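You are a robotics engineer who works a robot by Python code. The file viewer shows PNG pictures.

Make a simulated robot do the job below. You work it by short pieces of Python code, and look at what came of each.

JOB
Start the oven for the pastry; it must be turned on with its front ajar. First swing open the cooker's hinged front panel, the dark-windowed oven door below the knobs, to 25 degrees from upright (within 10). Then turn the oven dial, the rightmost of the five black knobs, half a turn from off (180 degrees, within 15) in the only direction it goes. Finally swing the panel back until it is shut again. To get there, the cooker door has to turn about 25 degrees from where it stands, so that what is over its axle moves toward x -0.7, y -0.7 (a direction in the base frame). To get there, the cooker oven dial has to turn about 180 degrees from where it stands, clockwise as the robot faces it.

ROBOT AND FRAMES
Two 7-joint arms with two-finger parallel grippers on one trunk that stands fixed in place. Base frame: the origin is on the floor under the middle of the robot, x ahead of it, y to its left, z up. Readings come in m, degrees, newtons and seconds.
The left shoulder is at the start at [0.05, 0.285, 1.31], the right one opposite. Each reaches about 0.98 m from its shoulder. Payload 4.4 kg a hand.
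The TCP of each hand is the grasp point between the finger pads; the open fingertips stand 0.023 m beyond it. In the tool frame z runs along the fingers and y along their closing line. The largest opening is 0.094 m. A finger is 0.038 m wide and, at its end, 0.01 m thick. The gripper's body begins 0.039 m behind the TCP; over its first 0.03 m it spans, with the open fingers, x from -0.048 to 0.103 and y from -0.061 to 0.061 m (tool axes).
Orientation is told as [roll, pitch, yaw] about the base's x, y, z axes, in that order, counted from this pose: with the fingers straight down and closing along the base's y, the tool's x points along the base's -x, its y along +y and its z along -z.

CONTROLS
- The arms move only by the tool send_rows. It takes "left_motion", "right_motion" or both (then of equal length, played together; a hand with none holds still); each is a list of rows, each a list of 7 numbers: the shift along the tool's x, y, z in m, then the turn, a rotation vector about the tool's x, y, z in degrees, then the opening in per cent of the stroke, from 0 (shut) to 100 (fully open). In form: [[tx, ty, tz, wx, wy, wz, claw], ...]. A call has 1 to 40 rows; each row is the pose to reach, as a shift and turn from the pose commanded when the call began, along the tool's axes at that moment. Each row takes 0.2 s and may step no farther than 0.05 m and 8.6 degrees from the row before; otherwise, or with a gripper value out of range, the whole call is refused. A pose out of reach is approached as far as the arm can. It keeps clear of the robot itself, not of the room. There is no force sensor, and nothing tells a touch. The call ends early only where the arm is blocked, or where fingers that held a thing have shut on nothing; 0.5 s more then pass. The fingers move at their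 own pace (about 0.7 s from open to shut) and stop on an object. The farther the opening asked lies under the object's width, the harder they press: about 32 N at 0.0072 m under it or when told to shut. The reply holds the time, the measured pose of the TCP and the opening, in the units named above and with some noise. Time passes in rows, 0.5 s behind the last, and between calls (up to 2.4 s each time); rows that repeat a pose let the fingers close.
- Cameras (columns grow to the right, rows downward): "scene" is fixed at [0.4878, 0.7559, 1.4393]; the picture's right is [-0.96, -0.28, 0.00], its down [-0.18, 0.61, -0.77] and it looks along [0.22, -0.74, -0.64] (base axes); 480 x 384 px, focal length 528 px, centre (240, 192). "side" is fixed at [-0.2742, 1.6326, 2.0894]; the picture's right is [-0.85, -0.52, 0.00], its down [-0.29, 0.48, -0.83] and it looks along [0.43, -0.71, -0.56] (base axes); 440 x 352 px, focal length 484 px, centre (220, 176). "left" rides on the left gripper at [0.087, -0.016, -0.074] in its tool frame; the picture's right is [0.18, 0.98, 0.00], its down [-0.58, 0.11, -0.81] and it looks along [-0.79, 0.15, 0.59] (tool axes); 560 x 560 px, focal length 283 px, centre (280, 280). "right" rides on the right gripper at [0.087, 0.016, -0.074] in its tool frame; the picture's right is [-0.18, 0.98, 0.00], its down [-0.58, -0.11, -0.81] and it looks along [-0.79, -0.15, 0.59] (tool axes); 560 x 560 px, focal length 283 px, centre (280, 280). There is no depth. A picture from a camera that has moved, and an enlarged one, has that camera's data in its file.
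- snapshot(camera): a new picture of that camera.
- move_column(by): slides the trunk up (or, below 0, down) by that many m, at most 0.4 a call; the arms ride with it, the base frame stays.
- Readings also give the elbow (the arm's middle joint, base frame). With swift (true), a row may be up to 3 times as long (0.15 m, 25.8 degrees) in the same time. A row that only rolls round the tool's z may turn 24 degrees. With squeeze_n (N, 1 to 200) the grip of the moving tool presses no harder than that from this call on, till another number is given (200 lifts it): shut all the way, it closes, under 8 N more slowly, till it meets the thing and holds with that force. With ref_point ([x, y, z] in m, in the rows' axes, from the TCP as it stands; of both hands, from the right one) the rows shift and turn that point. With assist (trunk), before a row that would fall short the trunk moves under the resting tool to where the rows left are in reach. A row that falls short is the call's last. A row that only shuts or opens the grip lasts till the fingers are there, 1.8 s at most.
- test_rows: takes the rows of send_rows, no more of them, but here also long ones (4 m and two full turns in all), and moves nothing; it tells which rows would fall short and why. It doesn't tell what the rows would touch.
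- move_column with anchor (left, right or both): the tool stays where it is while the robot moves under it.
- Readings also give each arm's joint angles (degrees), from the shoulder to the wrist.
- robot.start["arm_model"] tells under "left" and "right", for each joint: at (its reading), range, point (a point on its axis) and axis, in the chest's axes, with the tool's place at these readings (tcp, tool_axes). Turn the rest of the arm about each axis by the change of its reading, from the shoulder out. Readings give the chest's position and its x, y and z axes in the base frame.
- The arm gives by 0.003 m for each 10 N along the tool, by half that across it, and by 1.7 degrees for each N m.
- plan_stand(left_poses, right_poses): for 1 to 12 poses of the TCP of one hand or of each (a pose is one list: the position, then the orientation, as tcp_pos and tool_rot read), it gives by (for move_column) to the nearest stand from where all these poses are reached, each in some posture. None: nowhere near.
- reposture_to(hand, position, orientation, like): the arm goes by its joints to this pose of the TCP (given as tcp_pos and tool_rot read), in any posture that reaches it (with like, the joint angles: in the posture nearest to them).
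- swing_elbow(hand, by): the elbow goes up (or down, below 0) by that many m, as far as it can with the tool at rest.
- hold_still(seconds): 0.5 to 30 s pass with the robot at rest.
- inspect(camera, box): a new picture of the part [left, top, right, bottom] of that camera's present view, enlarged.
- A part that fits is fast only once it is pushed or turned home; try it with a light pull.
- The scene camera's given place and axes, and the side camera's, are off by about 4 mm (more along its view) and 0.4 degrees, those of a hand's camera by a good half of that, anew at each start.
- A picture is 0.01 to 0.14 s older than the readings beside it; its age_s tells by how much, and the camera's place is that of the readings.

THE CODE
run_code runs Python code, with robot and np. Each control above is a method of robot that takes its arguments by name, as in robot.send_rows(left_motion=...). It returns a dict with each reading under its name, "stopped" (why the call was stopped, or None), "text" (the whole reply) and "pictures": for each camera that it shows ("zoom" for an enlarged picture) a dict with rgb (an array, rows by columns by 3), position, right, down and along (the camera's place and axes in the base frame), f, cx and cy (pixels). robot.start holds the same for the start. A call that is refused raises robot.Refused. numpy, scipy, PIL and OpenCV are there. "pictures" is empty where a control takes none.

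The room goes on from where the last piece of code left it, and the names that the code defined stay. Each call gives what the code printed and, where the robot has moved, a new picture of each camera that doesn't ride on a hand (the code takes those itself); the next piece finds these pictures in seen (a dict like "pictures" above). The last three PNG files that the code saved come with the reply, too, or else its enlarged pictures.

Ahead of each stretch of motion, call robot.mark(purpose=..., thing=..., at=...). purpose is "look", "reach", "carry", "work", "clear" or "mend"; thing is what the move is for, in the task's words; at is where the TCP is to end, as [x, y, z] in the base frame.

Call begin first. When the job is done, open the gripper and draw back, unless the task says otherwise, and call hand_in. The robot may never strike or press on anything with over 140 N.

Request:
begin()

```text
The code runs in /workdir/runs/start0.
time_s: 0.0
left_tcp_pos: [0.4054, 0.3745, 1.0255]
left_tool_rot: [0.0, 0.0, 0.1]
left_grip_width: 0.094
left_joint angles: [19.6, 64.9, -30.8, 129.6, 66.0, -98.1, 48.8]
left_elbow: [0.128, 0.6581, 1.1409]
right_tcp_pos: [0.6862, -0.0319, 1.0371]
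right_tool_rot: [-0.1, 0.0, 0.0]
right_grip_width: 0.0942
right_joint angles: [74.9, 12.4, -81.2, 70.3, -105.7, 90.0, -123.2]
right_elbow: [0.45, -0.3539, 1.2038]
trunk travel left (down, up): [-0.389, 0.174]
chest position: [-0.0001, 0.0007, 1.3093]
chest axes: [[1.0, 0.0, 0.0], [0.0, 1.0, 0.0], [0.0, 0.0, 1.0]]
at 0 s; pictures: scene, side
```

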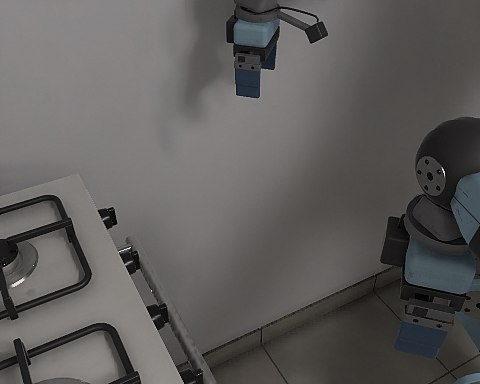

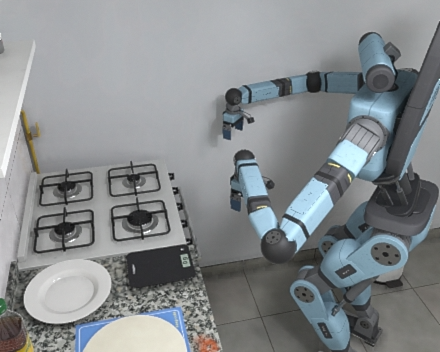

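```python
from PIL import Image
import json
print(robot.start.keys())
for k,v in robot.start.items():
    if k not in('pictures','text'): print(k,v)
def save(p,name,scale=1):
    im=Image.fromarray(np.asarray(p['rgb']).astype(np.uint8))
    if scale!=1: im=im.resize((int(im.width*scale),int(im.height*scale)),Image.LANCZOS)
    im.save(name)
P0={}
for c in ['left','right','scene','side']:
    r=robot.snapshot(camera=c); P0[c]=r['pictures'][c]
    print(c,{k:v for k,v in P0[c].items() if k!='rgb'})
save(P0['left'],'l0.png',1.6);save(P0['right'],'r0.png',1.6);save(P0['side'],'s0.png',2.5)
```

```text
dict_keys(['stopped', 'text', 'time_s', 'left_tcp_pos', 'left_tool_rot', 'left_grip_width', 'left_joint angles', 'left_elbow', 'right_tcp_pos', 'right_tool_rot', 'right_grip_width', 'right_joint angles', 'right_elbow', 'trunk travel left (down, up)', 'chest position', 'chest axes', 'pictures', 'arm_model'])
stopped None
time_s 0.0
left_tcp_pos [0.4054, 0.3745, 1.0255]
left_tool_rot [0.0, 0.0, 0.1]
left_grip_width 0.094
left_joint angles [19.6, 64.9, -30.8, 129.6, 66.0, -98.1, 48.8]
left_elbow [0.128, 0.6581, 1.1409]
right_tcp_pos [0.6862, -0.0319, 1.0371]
right_tool_rot [-0.1, 0.0, 0.0]
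right_grip_width 0.0942
right_joint angles [74.9, 12.4, -81.2, 70.3, -105.7, 90.0, -123.2]
right_elbow [0.45, -0.3539, 1.2038]
trunk travel left (down, up) [-0.389, 0.174]
chest position [-0.0001, 0.0007, 1.3093]
chest axes [[1.0, 0.0, 0.0], [0.0, 1.0, 0.0], [0.0, 0.0, 1.0]]
arm_model {'left': {'at': [19.61, 64.89, -30.78, 129.6, 66.02, -98.09, 48.78], 'range': [[-66.0, 170.0], [-23.0, 147.0], [-147.0, 147.0], [2.0, 144.0], [-164.0, 164.0], [-115.0, 115.0], [-172.0, 172.0]], 'point': [[0.05, 0.2094, 0.0], [0.05, 0.285, 0.0], [0.0679, 0.3991, -0.0504], [0.1291, 0.661, -0.1708], [0.2271, 0.5769, -0.1609], [0.4047, 0.3744, -0.1226], [0.4046, 0.3744, -0.1776]], 'axis': [[0.0, -1.0, 0.0], [0.942, 0.0, 0.3357], [-0.1424, -0.9055, 0.3997], [-0.2209, -0.3645, -0.9046], [-0.6526, 0.7445, -0.1406], [-0.752, -0.6591, 0.0], [0.0, 0.0, 1.0]], 'slides': [False, False, False, False, False, False, False], 'tcp': [0.4046, 0.3744, -0.2846], 'tool_axes': [[-1.0, -0.0002, 0.0], [-0.0002, 1.0, 0.0], [0.0, 0.0, -1.0]]}, 'right': {'at': [74.88, 12.41, -81.25, 70.31, -105.72, 90.0, -123.2], 'range': [[-66.0, 170.0], [-23.0, 147.0], [-147.0, 147.0], [2.0, 144.0], [-164.0, 164.0], [-115.0, 115.0], [-172.0, 172.0]], 'point': [[0.05, -0.2094, 0.0], [0.05, -0.285, 0.0], [0.1688, -0.3121, -0.0321], [0.4509, -0.3559, -0.1052], [0.5371, -0.2594, -0.1106], [0.6862, -0.0319, -0.1105], [0.6862, -0.0319, -0.1655]], 'axis': [[0.0, -1.0, 0.0], [-0.2609, 0.0, -0.9654], [0.9428, -0.2148, -0.2548], [0.2263, -0.1486, 0.9627], [0.5481, 0.8364, 0.0003], [-0.8364, 0.5481, -0.0002], [0.0003, 0.0001, -1.0]], 'slides': [False, False, False, False, False, False, False], 'tcp': [0.6863, -0.0319, -0.2725], 'tool_axes': [[-1.0, 0.0005, -0.0003], [0.0005, 1.0, 0.0001], [0.0003, 0.0001, -1.0]]}}
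left {'position': array([0.3173, 0.3578, 1.0976]), 'right': array([-0.1842,  0.9829, -0.0012]), 'down': array([0.5823, 0.1101, 0.8055]), 'along': array([ 0.7919,  0.1477, -0.5926]), 'f': 283.4, 'cx': 280.0, 'cy': 280.0, 'age_s': 0.019}
right {'position': array([ 0.599 , -0.0157,  1.1109]), 'right': array([ 1.842e-01,  9.829e-01, -4.000e-04]), 'down': array([ 0.5797, -0.1083,  0.8077]), 'along': array([ 0.7937, -0.149 , -0.5897]), 'f': 283.4, 'cx': 280.0, 'cy': 280.0, 'age_s': 0.029}
scene {'position': array([0.4878, 0.7559, 1.4393]), 'right': array([-0.9594, -0.282 ,  0.    ]), 'down': array([-0.1803,  0.6133, -0.769 ]), 'along': array([ 0.2169, -0.7378, -0.6392]), 'f': 527.5, 'cx': 240.0, 'cy': 192.0, 'age_s': 0.068}
side {'position': array([-0.2742,  1.6326,  2.0894]), 'right': array([-0.8524, -0.5229,  0.    ]), 'down': array([-0.2929,  0.4774, -0.8285]), 'along': array([ 0.4332, -0.7061, -0.5601]), 'f': 483.6, 'cx': 220.0, 'cy': 176.0, 'age_s': 0.11}
at 0 s; pictures: l0.png, r0.png, s0.png
```

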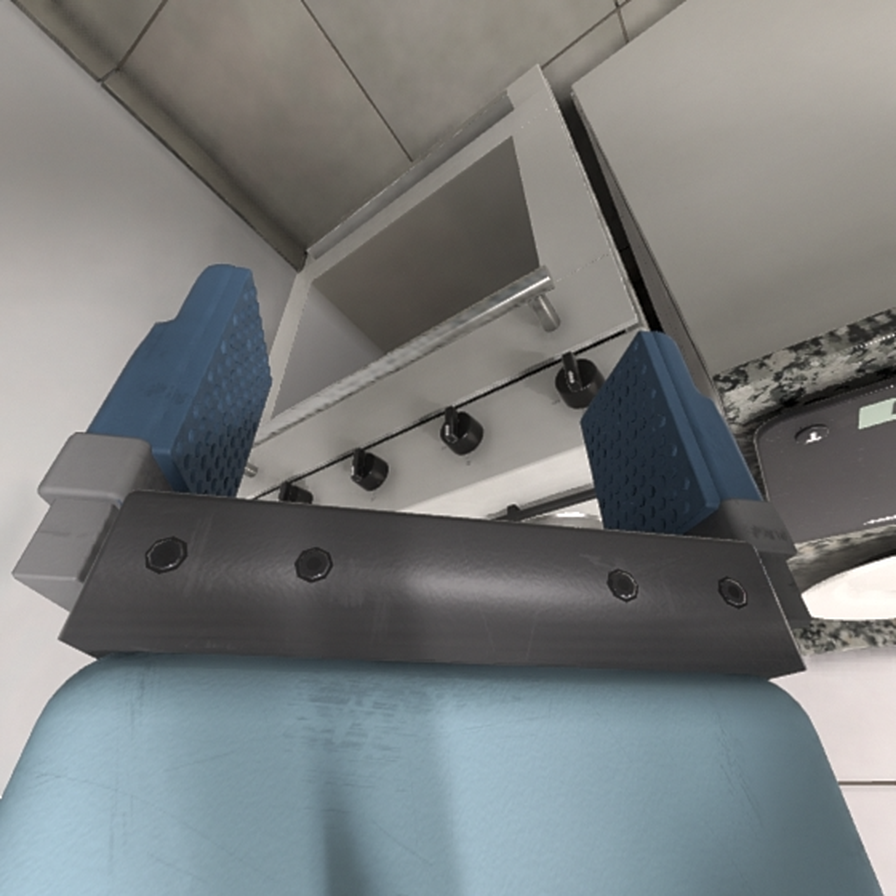

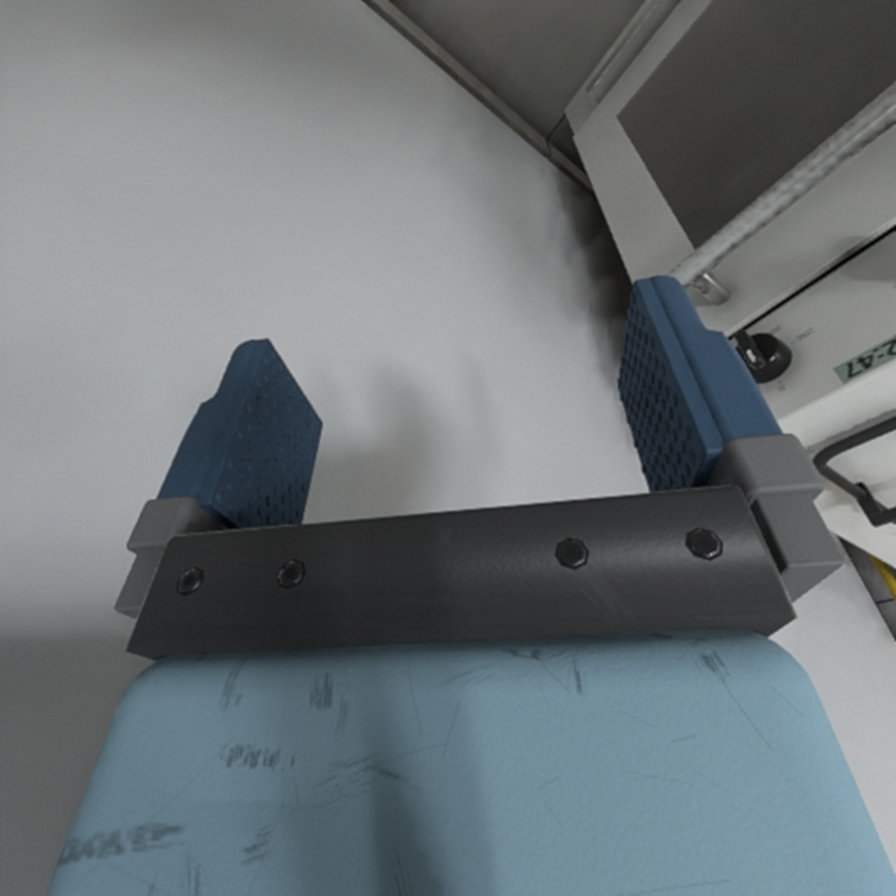

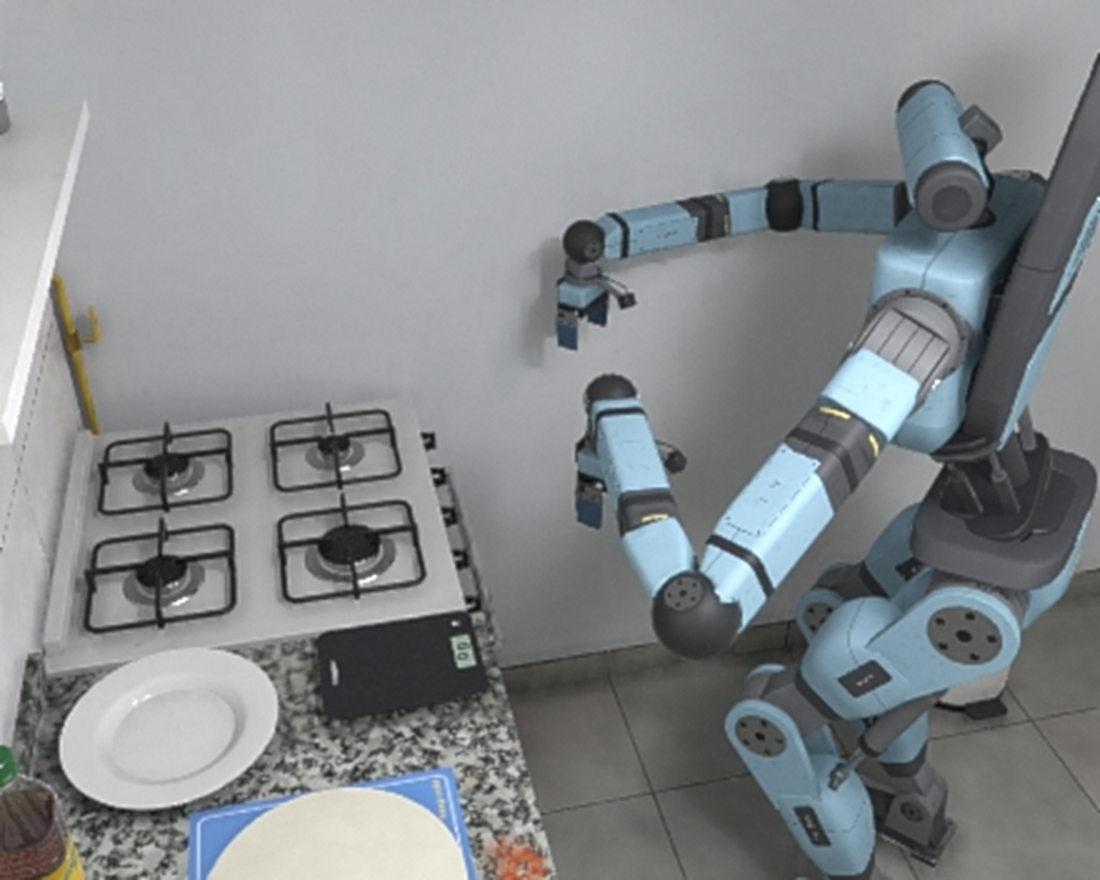

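```python
Z={}
def insp(cam,box,name):
    r=robot.inspect(camera=cam,box=box); p=r['pictures']['zoom']; Z[name]=p
    print(name,p['rgb'].shape,{k:v for k,v in p.items() if k in('f','cx','cy')})
    save(p,name+'.png'); return p
insp('scene',[50,160,274,384],'sc1')
insp('right',[400,130,560,290],'r1')
insp('left',[270,130,420,280],'l1')
```

```text
sc1 (384, 480, 3) {'f': 904.3, 'cx': 373.7, 'cy': 54.9}
r1 (560, 560, 3) {'f': 991.8, 'cx': -420.0, 'cy': 525.0}
l1 (560, 560, 3) {'f': 1057.9, 'cx': 37.3, 'cy': 560.0}
at 0 s; pictures: sc1.png, r1.png, l1.png
```

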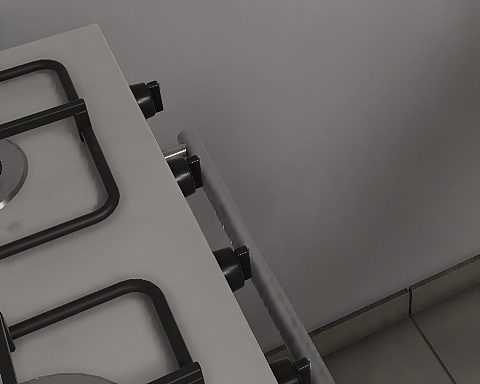

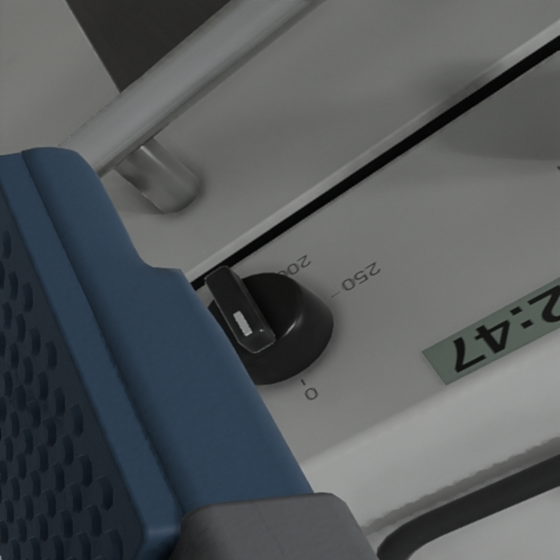

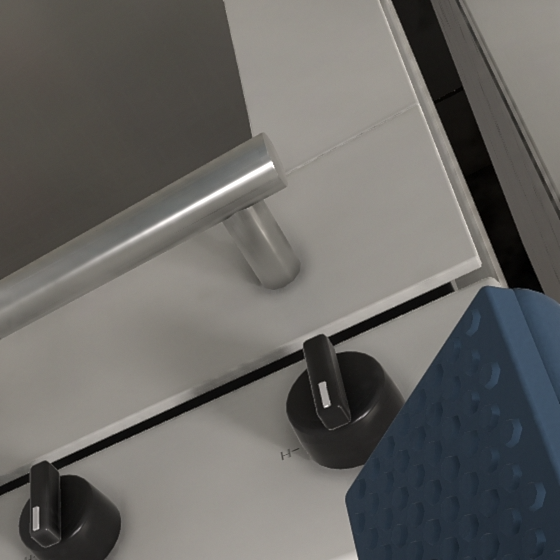

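```python
def grid(p,name,scale=2,step=40):
    from PIL import ImageDraw
    im=Image.fromarray(np.asarray(p['rgb']).astype(np.uint8)); W,H=im.size
    im=im.resize((W*scale,H*scale),Image.LANCZOS); d=ImageDraw.Draw(im)
    for x in range(0,W,step):
        d.line([(x*scale,0),(x*scale,8)],fill=(255,255,0)); d.text((x*scale+2,8),str(x),fill=(255,255,0))
    for y in range(0,H,step):
        d.line([(0,y*scale),(8,y*scale)],fill=(255,255,0)); d.text((10,y*scale),str(y),fill=(255,255,0))
    im.save(name)
insp('scene',[70,190,170,270],'sc2')
insp('side',[140,155,240,275],'sd2')
insp('left',[130,230,310,330],'l2')
for n in ['sc2','sd2','l2']: save(Z[n],n+'.png',2)
```

```text
sc2 (384, 480, 3) {'f': 2532.1, 'cx': 816.0, 'cy': 9.6}
sd2 (352, 440, 3) {'f': 1418.4, 'cx': 308.0, 'cy': 61.6}
l2 (560, 560, 3) {'f': 881.6, 'cx': 466.7, 'cy': 280.0}
at 0 s; pictures: sc2.png, sd2.png, l2.png
```

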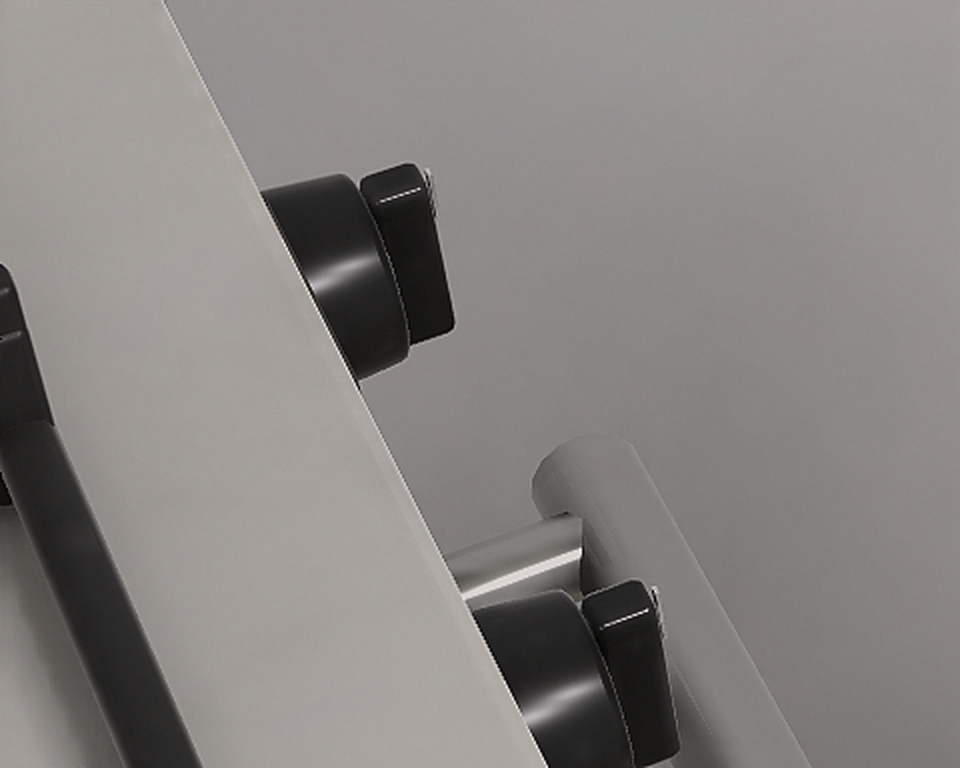

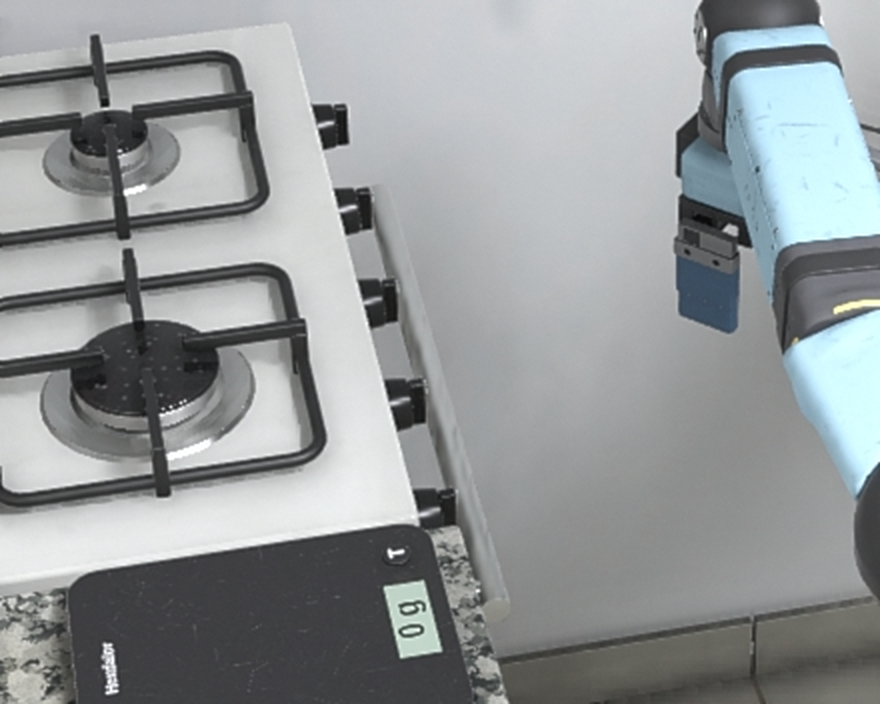

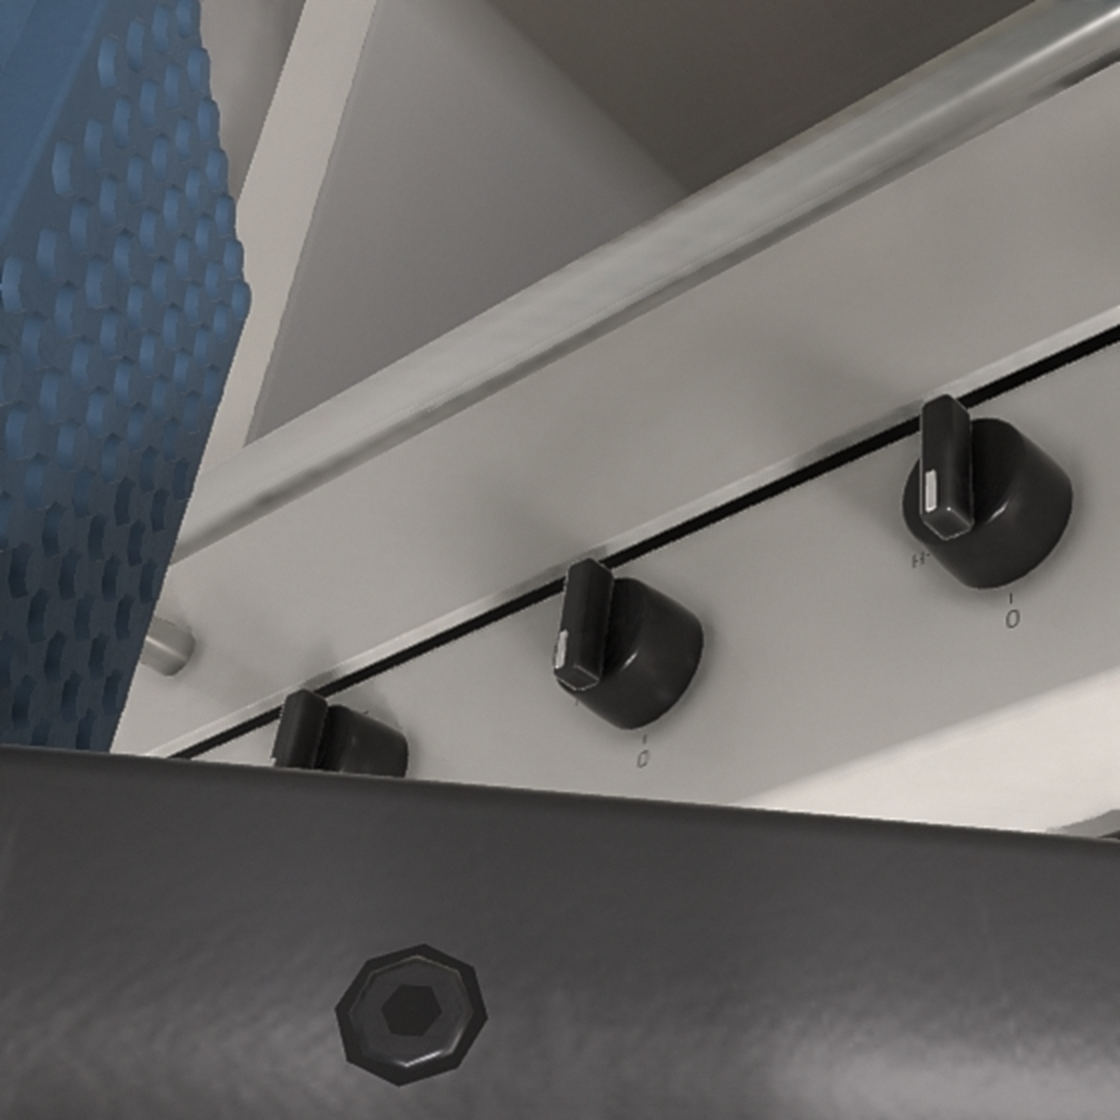

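```python
np.set_printoptions(precision=4,suppress=True)
def ray(p,u,v):
    d=np.array(p['along'])+np.array(p['right'])*(u-p['cx'])/p['f']+np.array(p['down'])*(v-p['cy'])/p['f']
    return np.array(p['position'],float),d/np.linalg.norm(d)
def tri(*obs):
    A=np.zeros((3,3));b=np.zeros(3);R=[ray(*o) for o in obs]
    for o,d in R:
        M=np.eye(3)-np.outer(d,d);A+=M;b+=M@o
    x=np.linalg.solve(A,b)
    return x,[round(float(np.linalg.norm(np.cross(x-o,d))),4) for o,d in R]
def proj(p,X):
    q=np.array(X)-np.array(p['position']);z=q@np.array(p['along'])
    return np.array([p['cx']+p['f']*(q@np.array(p['right']))/z,p['cy']+p['f']*(q@np.array(p['down']))/z]).T
def hit(p,u,v,n,c):
    o,d=ray(p,u,v);n=np.array(n,float);return o+d*(c-o@n)/(d@n)
print('ptr5',tri((Z['sc2'],431/2,193/2),(Z['r1'],243,323)))
print('ptr5 w side',tri((Z['sc2'],431/2,193/2),(Z['r1'],243,323),(Z['sd2'],348/2,113/2)))
print('ptr3',tri((Z['sc1'],248,253),(Z['l2'],561/2,649/2)))
print('ptr2',tri((Z['sc1'],310,366),(Z['l2'],931/2,490/2)))
print('ptr1',tri((Z['sd2'],458/2,499/2),(Z['l1'],324,394)))
print('hand end L',tri((Z['sd2'],497/2,609/2),(Z['l1'],275,160)))
print('post R base',tri((Z['r1'],177,188),(Z['l2'],177/2,649/2)))
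insp('scene',[110,280,230,384],'sc3')
insp('left',[280,10,400,130],'l3')
insp('right',[320,0,460,140],'r3')
for n in ['sc3','l3','r3']: save(Z[n],n+'.png',2)
```

```text
ptr5 (array([0.8817, 0.1725, 0.8426]), [0.0009, 0.0009])
ptr5 w side (array([0.877 , 0.1697, 0.8462]), [0.006, 0.0015, 0.0062])
ptr3 (array([0.7204, 0.3335, 0.8376]), [0.0018, 0.0018])
ptr2 (array([0.6365, 0.4174, 0.8375]), [0.0009, 0.0009])
ptr1 (array([0.5439, 0.4956, 0.848 ]), [0.0006, 0.0006])
hand end L (array([0.5233, 0.4843, 0.7508]), [0.0009, 0.0009])
post R base (array([0.897 , 0.1861, 0.7444]), [0.0018, 0.0018])
sc3 (384, 480, 3) {'f': 1947.8, 'cx': 498.5, 'cy': -324.9}
l3 (560, 560, 3) {'f': 1322.3, 'cx': 0.0, 'cy': 1260.0}
r3 (560, 560, 3) {'f': 1133.4, 'cx': -160.0, 'cy': 1120.0}
at 0 s; pictures: sc3.png, l3.png, r3.png
```

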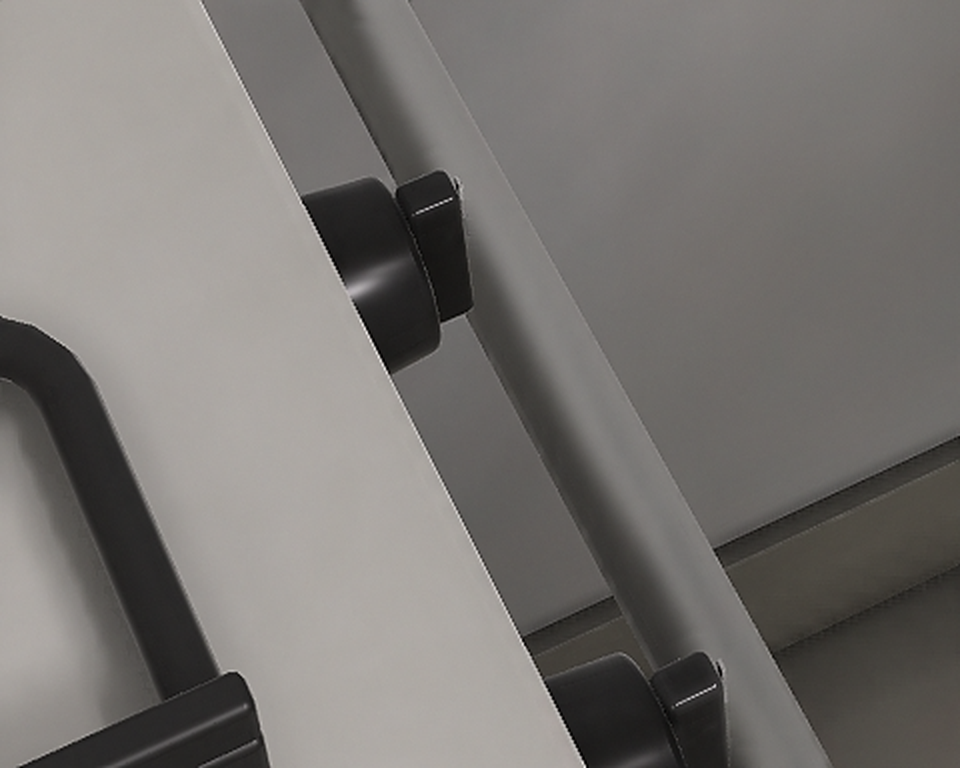

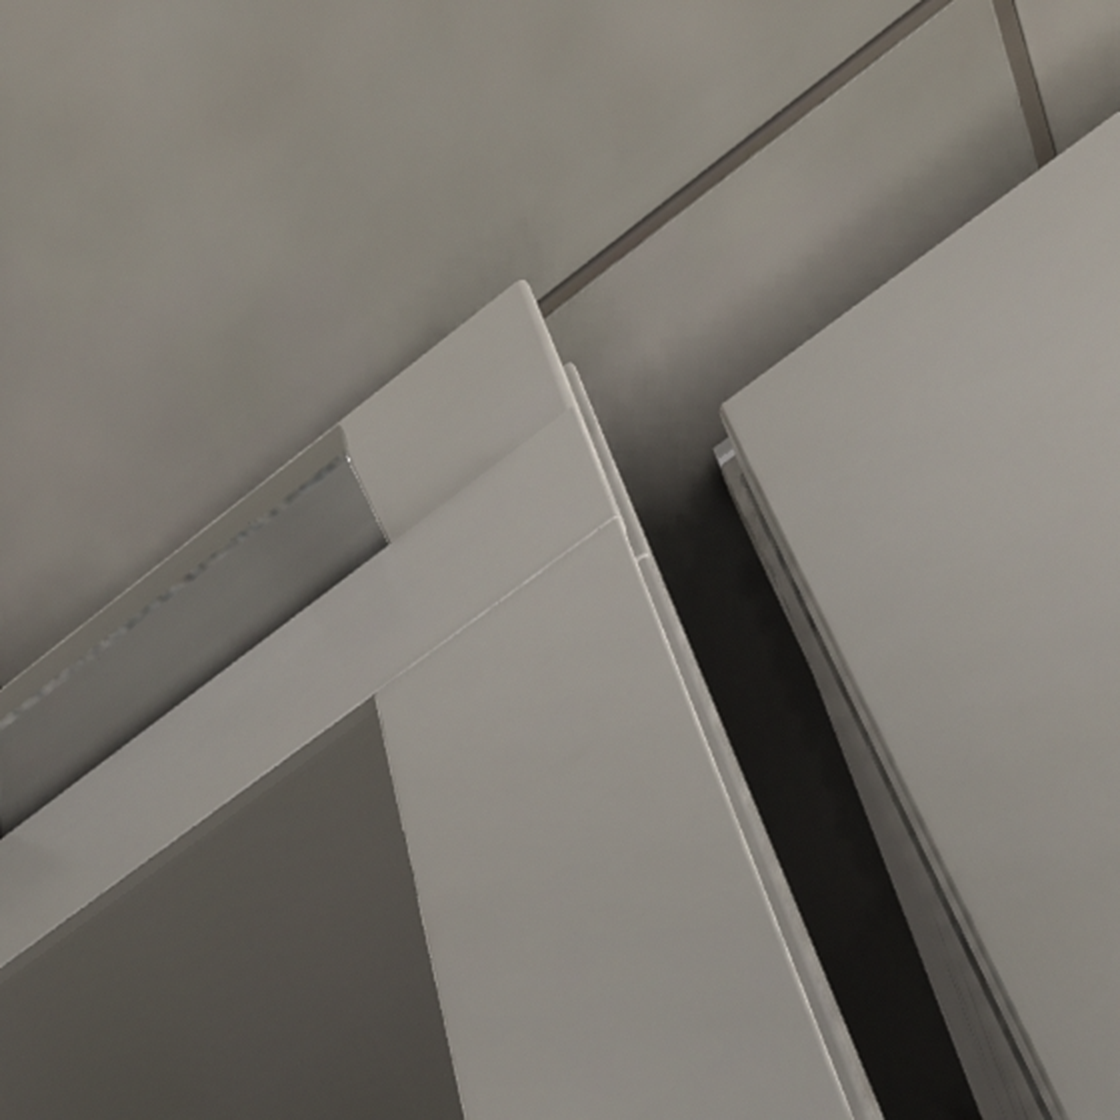

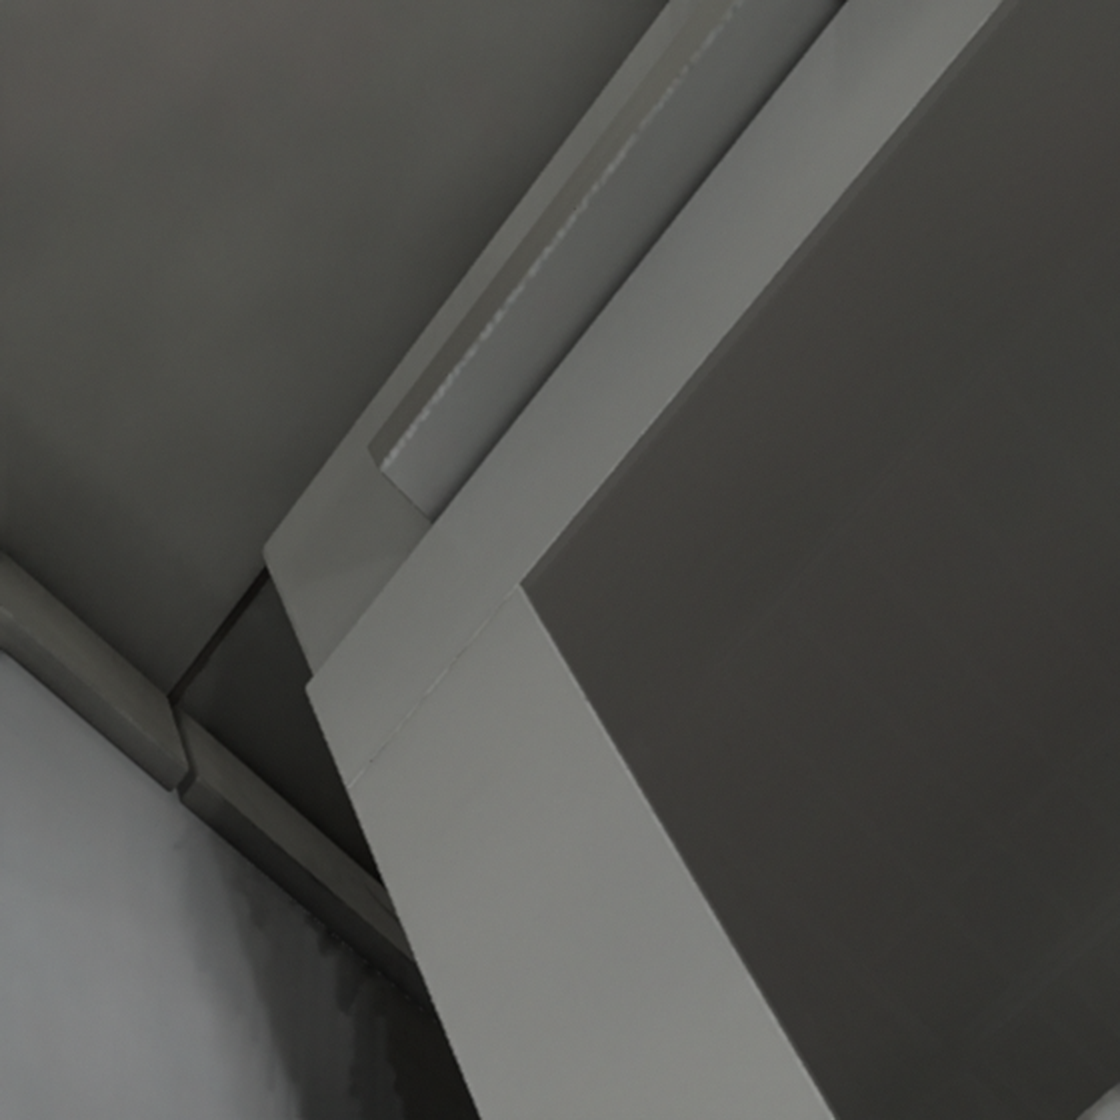

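```python
insp('left',[150,120,250,220],'l4')
insp('right',[440,170,534,264],'r4')
insp('left',[320,155,414,249],'l5')
for n in ['l4','r4','l5']: save(Z[n],n+'.png',2)
```

```text
l4 (560, 560, 3) {'f': 1586.8, 'cx': 728.0, 'cy': 896.0}
r4 (560, 560, 3) {'f': 1688.1, 'cx': -953.2, 'cy': 655.3}
l5 (560, 560, 3) {'f': 1688.1, 'cx': -238.3, 'cy': 744.7}
at 0 s; pictures: l4.png, r4.png, l5.png
```

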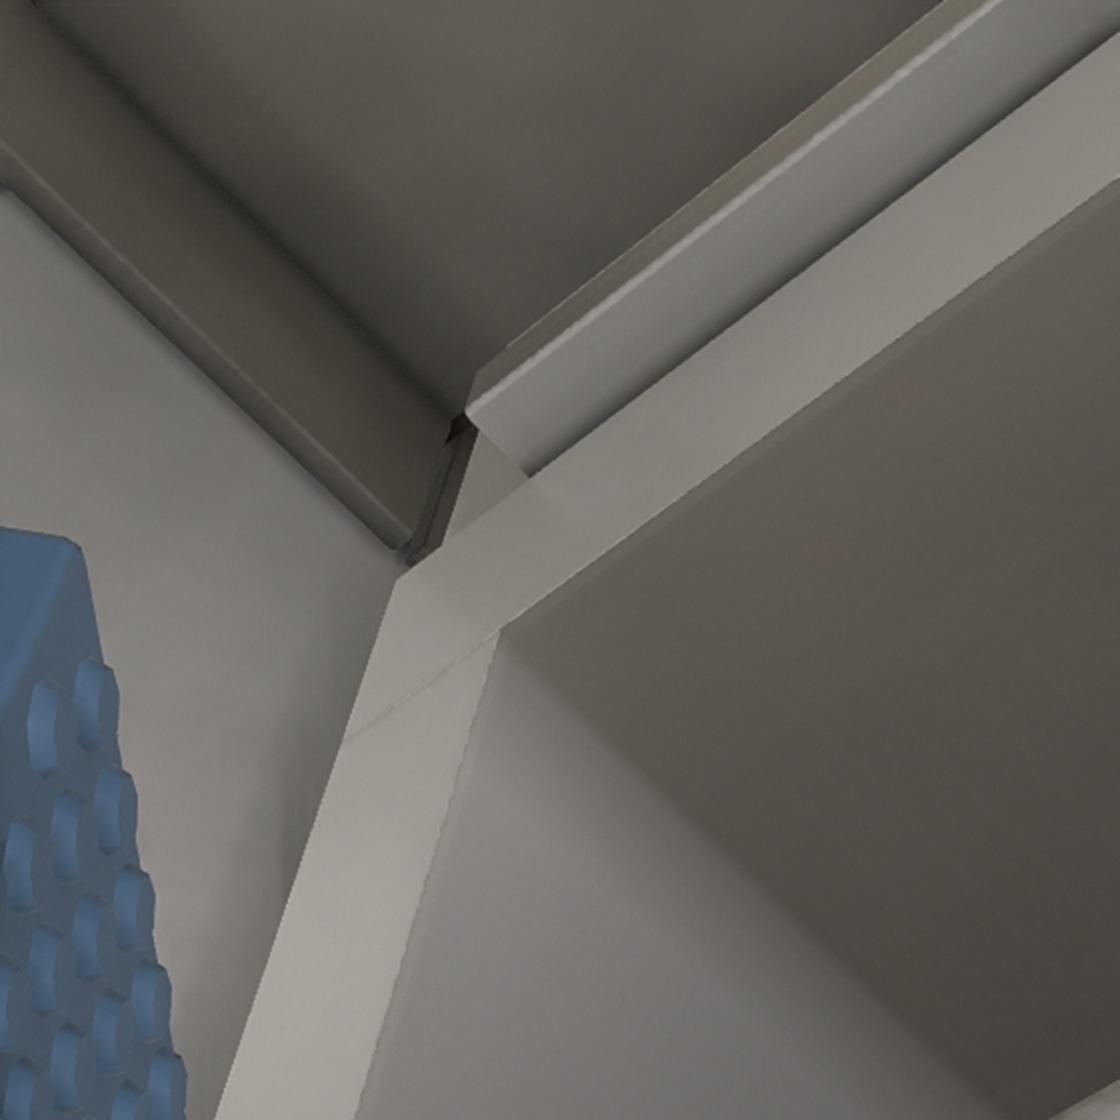

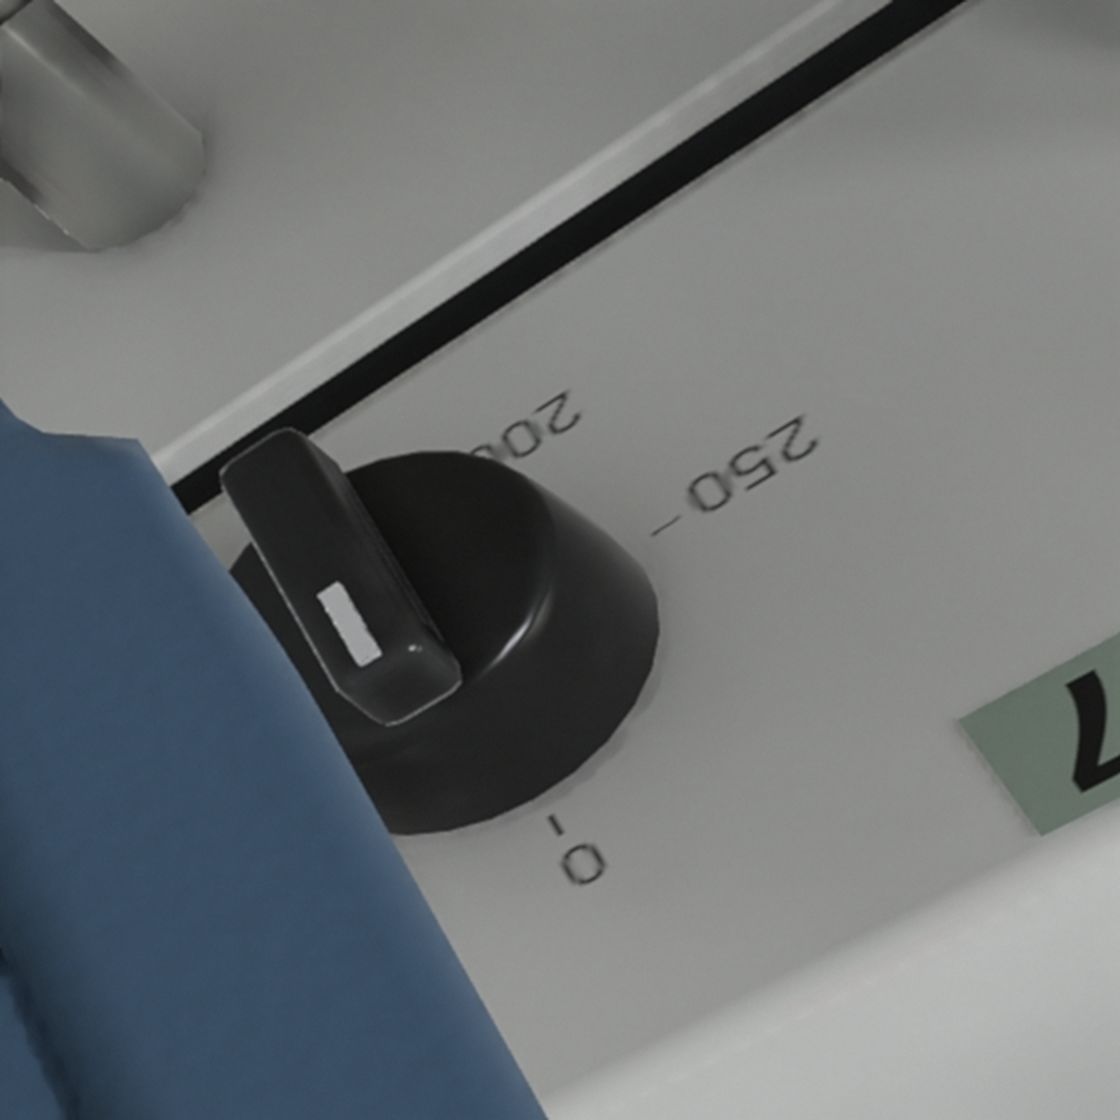

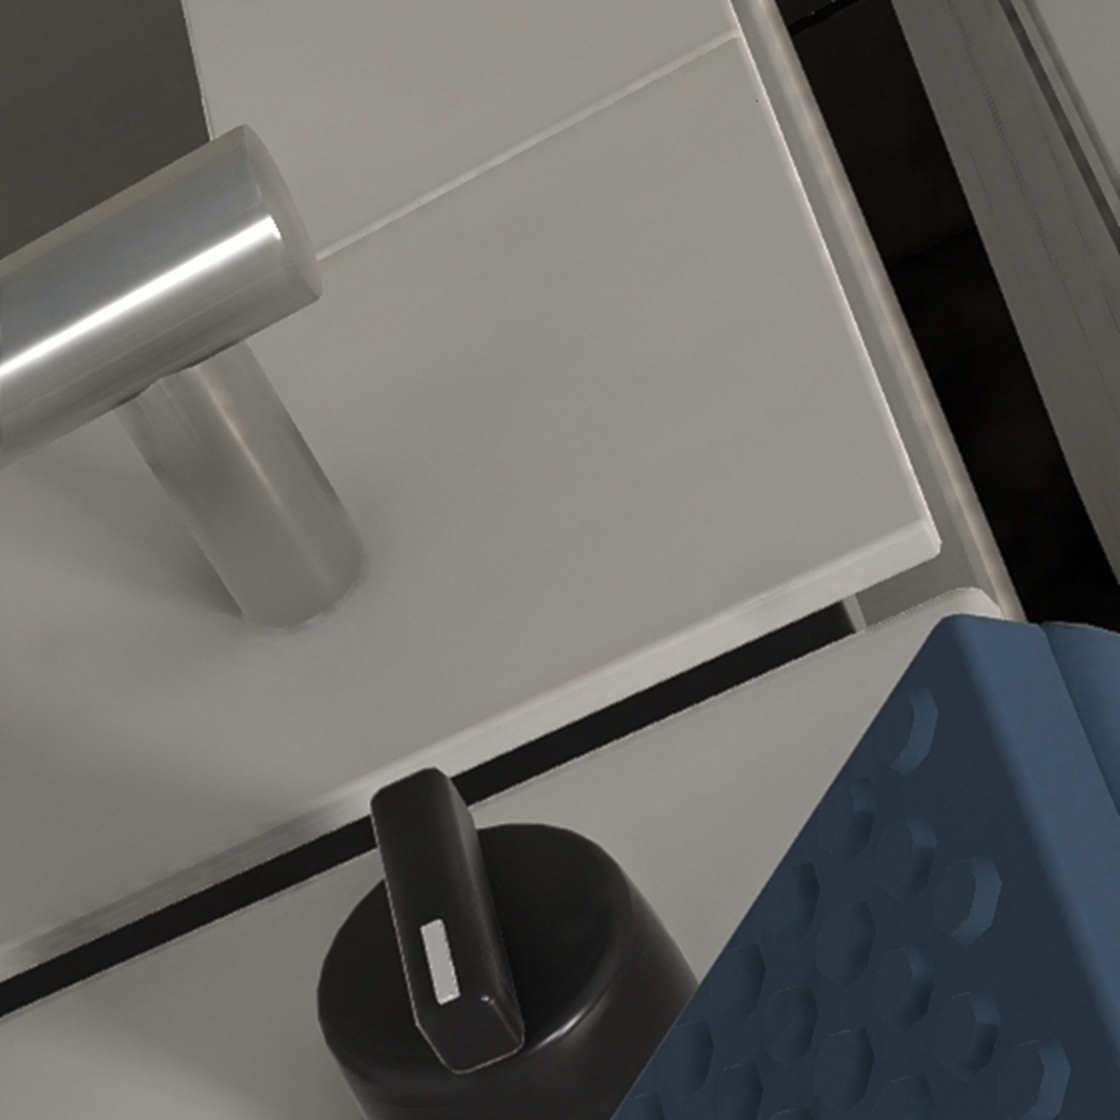

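```python
from scipy.optimize import least_squares
from scipy.spatial.transform import Rotation as Rot, Slerp
camof=lambda n: 'scene' if n.startswith('sc') else 'side' if n.startswith('sd') else 'left' if n.startswith('l') else 'right'
M0=dict(ox=0.73,oy=0.35,psi=45,sp=0.115,ku=0,pd=0.02,pz=0.84,w=0.29,zb=0.25,zt=0.79,ww=0.22,wz=0.32,hd=0.05,hz=0.745,hl=0.24,pu=0.22,dd=-0.005,dz=0.08,dw=0.29,
        tw=0.3,td=-0.01,tz=0.89,k1=0,k2=0,k4=0,k5=0)
def frame(m):
    a=np.radians(m['psi']);f=np.array([np.cos(a),np.sin(a),0]);return np.array([m['ox'],m['oy'],0]),np.array([np.sin(a),-np.cos(a),0]),-f
def W(m,u,d,z):
    O,U,N=frame(m);return O+U*u+N*d+np.array([0,0,z])
ptr=lambda i:(lambda m:(m['ku']+(i-3)*m['sp']+m.get('k%d'%i,0),m['pd'],m['pz']))
OBS=[('sc2',431/2,193/2,ptr(5),1.5),('r4',349/2,624/2,ptr(5),1),('sd2',348/2,113/2,ptr(5),2),
('sc2',658/2,613/2,ptr(4),2),('sc3',460/2,201/2,ptr(3),3),('l2',561/2,649/2,ptr(3),1),('sc3',722/2,680/2,ptr(2),3),('l2',931/2,490/2,ptr(2),1),
('l5',439/2,961/2,ptr(1),1),('sd2',458/2,499/2,ptr(1),2),('sd2',427/2,389/2,ptr(2),2),('sd2',398/2,288/2,ptr(3),2),('sd2',372/2,197/2,ptr(4),2),
('sd2',497/2,609/2,lambda m:(-m['hl'],m['hd'],m['hz']),1),('l5',284/2,212/2,lambda m:(-m['hl'],m['hd'],m['hz']),1.5),
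('sc2',584/2,477/2,lambda m:(m['hl'],m['hd'],m['hz']),2),
('l5',297/2,573/2,lambda m:(-m['pu'],0,m['hz']),2.5),('r4',135/2,184/2,lambda m:(m['pu'],0,m['hz']),3),('l2',177/2,649/2,lambda m:(m['pu'],0,m['hz']),1.5),
('l3',572/2,405/2,lambda m:(-m['w'],0,m['zb']),1.5),('l4',397/2,580/2,lambda m:(m['w'],0,m['zb']),1.5),('r3',306/2,686/2,lambda m:(m['w'],0,m['zb']),1.5),
('l3',375/2,695/2,lambda m:(-m['ww'],0,m['wz']),1),('l4',499/2,630/2,lambda m:(m['ww'],0,m['wz']),1),('r3',521/2,585/2,lambda m:(m['ww'],0,m['wz']),1),
('l3',617/2,517/2,lambda m:(-m['w'],0,m['wz']),1.5),('l4',343/2,742/2,lambda m:(m['w'],0,m['wz']),1.5),('r3',349/2,790/2,lambda m:(m['w'],0,m['wz']),1.5),
('l5',926/2,519/2,lambda m:(-m['w'],0,m['zt']),1.5),
('l3',523/2,279/2,lambda m:(-m['dw'],m['dd'],m['dz']),1.5),('r3',263/2,550/2,lambda m:(m['dw'],m['dd'],m['dz']),1.5),
('sc1',97,23,lambda m:(m['tw'],m['td'],m['tz']),1.5),('sd2',288/2,23/2,lambda m:(m['tw'],m['td'],m['tz']),1.5)]
keys=list(M0);cams=['scene','side','left','right']
def adj(p,c):
    A=np.array([p['right'],p['down'],p['along']]).T
    B=A@Rot.from_rotvec(np.radians(c[3:])).as_matrix()
    q=dict(p);q['position']=np.array(p['position'])+A@c[:3];q['right'],q['down'],q['along']=B.T;return q
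def unpack(x):
    return dict(zip(keys,x[:len(keys)])),{c:x[len(keys)+6*i:len(keys)+6*i+6] for i,c in enumerate(cams)}
def res(x):
    m,C=unpack(x);r=[]
    for n,u,v,fn,s in OBS:
        r+=list((proj(adj(Z[n],C[camof(n)]),W(m,*fn(m)))-[u,v])/s)
    for c in cams:
        k=1 if c in('scene','side') else 0.55
        r+=list(C[c]/(k*np.array([.003,.003,.005,.3,.3,.3])))
    r+=[m[k]/0.002 for k in('k1','k2','k4','k5','ku')]
    return np.array(r)
def fit():
    global m,C,S,O,U,N
    S=least_squares(res,np.r_[[M0[k] for k in keys],np.zeros(24)],x_scale='jac');m,C=unpack(S.x)
    sd=np.sqrt(np.diag(np.linalg.inv(S.jac.T@S.jac)))
    print({k:(round(float(m[k]),4),round(float(s),4)) for k,s in zip(keys,sd)});print(C);print(S.cost,np.round(S.fun[:2*len(OBS)],1))
    O,U,N=frame(m)
fit()
def loc(X): return np.array([(X-O)@U,(X-O)@N,X[2]])
A=lambda n: adj(Z[n],C[camof(n)])
# wall: skirting top edge / bottom
for c in cams: Z[{'scene':'sc0','side':'sd0','left':'l0','right':'r0'}[c]]=P0[c]
print('skirt floor',[loc(hit(A(n),u,v,[0,0,1],0)) for n,u,v in [('r3',0,550/2),('r3',168/2,695/2),('l0',118/1.6,70/1.6),('sc0',262,345),('sc0',374,292)]])
print('skirt top joint',loc(tri((A('r3'),176/2,793/2),(A('l4'),400/2,551/2))[0]))
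print('skirt top joint2',loc(tri((A('sc1'),409,289),(A('l0'),101/1.6,82/1.6))[0]))
for k in ['left_tcp_pos','right_tcp_pos','right_elbow','left_elbow']: print(k,loc(np.array(robot.start[k])))
print(loc(np.array([0.05,0.285,1.31])),loc(np.array([0.05,-0.285,1.31])))
```

```text
{'ox': (0.7374, 0.0024), 'oy': (0.3488, 0.0016), 'psi': (45.0653, 0.1322), 'sp': (0.1159, 0.0008), 'ku': (-0.0056, 0.0008), 'pd': (0.0258, 0.0009), 'pz': (0.8431, 0.002), 'w': (0.2957, 0.0015), 'zb': (0.2034, 0.0051), 'zt': (0.7848, 0.0023), 'ww': (0.2268, 0.0012), 'wz': (0.2889, 0.0046), 'hd': (0.0486, 0.0008), 'hz': (0.7441, 0.0024), 'hl': (0.2459, 0.0012), 'pu': (0.2262, 0.0011), 'dd': (-0.0088, 0.0033), 'dz': (0.0578, 0.0116), 'dw': (0.2951, 0.0018), 'tw': (0.2785, 0.0365), 'td': (-0.0105, 0.0049), 'tz': (0.8991, 0.0259), 'k1': (-0.0014, 0.0015), 'k2': (-0.0007, 0.0009), 'k4': (-0.0008, 0.0011), 'k5': (-0.0014, 0.0015)}
{'scene': array([ 0.0011, -0.0008,  0.0014,  0.0739,  0.0757, -0.2004]), 'side': array([-0.0004,  0.0004, -0.0013, -0.1274, -0.1877, -0.0409]), 'left': array([ 0.0004,  0.0008,  0.0036, -0.0654,  0.0697,  0.0762]), 'right': array([-0.0007, -0.0006, -0.0025,  0.2653, -0.0238, -0.0876])}
13.813526099899258 [-0.3  0.5 -0.   0.2 -0.   0.  -0.  -0.1 -0.1 -1.   0.1 -0.3  0.4  0.3
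 -0.3  0.  -0.1 -0.1 -0.1 -0.2 -0.2 -0.4 -0.2 -0.3 -0.1 -0.2  0.3  0.6
 -0.   0.3  0.2 -0.2  0.3 -0.6  0.1 -0.4  1.1  1.   0.6  0.3 -0.2 -0.5
  0.3 -0.1  0.3 -0.3  0.3 -0.6 -0.5 -0.3  0.   0.3 -1.1  1.2  0.1 -0.1
 -0.3  0.1 -0.  -0.1  0.1  0.   0.1 -0.  -0.1  0.1]
skirt floor [array([0.3636, 0.0605, 0.    ]), array([ 0.3626, -0.0333,  0.    ]), array([0.3712, 0.4201, 0.    ]), array([0.3584, 0.4234, 0.    ]), array([0.3572, 0.875 , 0.    ])]
skirt top joint [ 0.3729 -0.0352  0.0739]
skirt top joint2 [0.3645 0.4191 0.0814]
left_tcp_pos [-0.2532  0.2163  1.0255]
right_tcp_pos [0.2326 0.3057 1.0371]
right_elbow [0.2929 0.7005 1.2038]
left_elbow [-0.6499  0.2115  1.1409]
[-0.4416  0.5307  1.31  ] [-0.039   0.9342  1.31  ]
at 0 s; pictures: none, as the robot has not moved
```

```python
from PIL import ImageDraw
ZZ=np.array([0,0,1.])
def L(u,d,z): return O+U*u+N*d+ZZ*z
def onplane(n,u,v,d): return loc(hit(A(n),u,v,N,O@N+d))
def onU(n,u,v,uu): return loc(hit(A(n),u,v,U,O@U+uu))
print('bar face r4',[onplane('r4',u/2,v/2,0.025) for u,v in[(220,470),(287,428),(415,648),(340,692)]])
print('bar face l5',[onplane('l5',u/2,v/2,0.025) for u,v in[(370,795),(437,768),(488,1000),(415,1030)]])
print('bar side sc2',[onU('sc2',u/2,v/2,0.2195) for u,v in[(375,205),(424,188),(456,330),(411,345)]])
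for d in(-0.005,-0.01,-0.015): print('ticks',d,onplane('r4',556/2,825/2,d),onplane('r4',666/2,525/2,d),onplane('l2',1011/2,598/2,d),onplane('l2',645/2,739/2,d))
o,dv=ray(A('l5'),247/2,125/2);o2,dv2=ray(A('l5'),320/2,298/2);print('bar dia',np.linalg.norm(dv-dv2)*np.linalg.norm(L(-m['hl'],m['hd'],m['hz'])-o))
AM=robot.start['arm_model']
def fk(h,q,cz):
    a=AM[h];T=np.eye(4);pts=[]
    for i in range(7):
        p=np.array(a['point'][i]);pts.append(T[:3,:3]@p+T[:3,3])
        ax=np.array(a['axis'][i]);ax=ax/np.linalg.norm(ax)
        R=Rot.from_rotvec(ax*np.radians(q[i]-a['at'][i])).as_matrix();X=np.eye(4);X[:3,:3]=R;X[:3,3]=p-R@p;T=T@X
    c=np.array([0,0,cz])
    return T[:3,:3]@a['tcp']+T[:3,3]+c,T[:3,:3]@np.array(a['tool_axes']).T,np.array(pts)+c
R0=np.diag([-1.,1,-1])
def rpy2R(r): return Rot.from_euler('xyz',r,degrees=True).as_matrix()@R0
def R2rpy(R): return Rot.from_matrix(R@R0.T).as_euler('xyz',degrees=True)
def mk(z,x):
    z=z/np.linalg.norm(z);x=x-z*(x@z);x/=np.linalg.norm(x);return np.array([x,np.cross(z,x),z]).T
def rot(ax,deg): return Rot.from_rotvec(np.array(ax)*np.radians(deg)).as_matrix()
Rk=mk(-N,-ZZ);pk=L(0.225,0.035,0.833)
import warnings;warnings.filterwarnings('ignore')
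poses=[list(pk)+list(R2rpy(rot(-N,a)@Rk)) for a in(0,45,90,135,180)]
print(robot.plan_stand(right_poses=poses)['text'])
print(robot.plan_stand(left_poses=poses)['text'])
def torows(p0,Rr,path):
    return [list(map(float,np.r_[Rr.T@(p-p0),Rot.from_matrix(Rr.T@R).as_rotvec(degrees=True),g])) for p,R,g in path]
r=robot.test_rows(right_motion=torows(np.array(robot.start['right_tcp_pos']),rpy2R(robot.start['right_tool_rot']),[(pk+N*0.08+ZZ*0.43,Rk,50),(pk+ZZ*0.33,Rk,50),(pk+ZZ*0.33,rot(-N,90)@Rk,50),(pk+ZZ*0.33,rot(-N,180)@Rk,50)]))
print(r)
```

```text
bar face r4 [array([0.2282, 0.025 , 0.8145]), array([0.2209, 0.025 , 0.8148]), array([0.221 , 0.025 , 0.8496]), array([0.2287, 0.025 , 0.8494])]
bar face l5 [array([-0.2353,  0.025 ,  0.8149]), array([-0.243 ,  0.025 ,  0.8154]), array([-0.2427,  0.025 ,  0.8503]), array([-0.2347,  0.025 ,  0.8502])]
bar side sc2 [array([0.2195, 0.015 , 0.8495]), array([0.2195, 0.0239, 0.8498]), array([0.2195, 0.0246, 0.8154]), array([0.2195, 0.0162, 0.8155])]
ticks -0.005 [ 0.2239 -0.005   0.8559] [ 0.2018 -0.005   0.8293] [-0.1241 -0.005   0.8564] [-0.0086 -0.005   0.8565]
ticks -0.01 [ 0.2248 -0.01    0.8524] [ 0.2024 -0.01    0.8254] [-0.1211 -0.01    0.8523] [-0.0036 -0.01    0.8524]
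ticks -0.015 [ 0.2257 -0.015   0.8489] [ 0.203  -0.015   0.8215] [-0.118  -0.015   0.8482] [ 0.0014 -0.015   0.8483]
bar dia 0.021197949851418353
by: None
by: -0.3
{'stopped': None, 'text': 'every row is in reach', 'every row is in reach': '', 'pictures': {}}
at 0 s; pictures: scene, side
```

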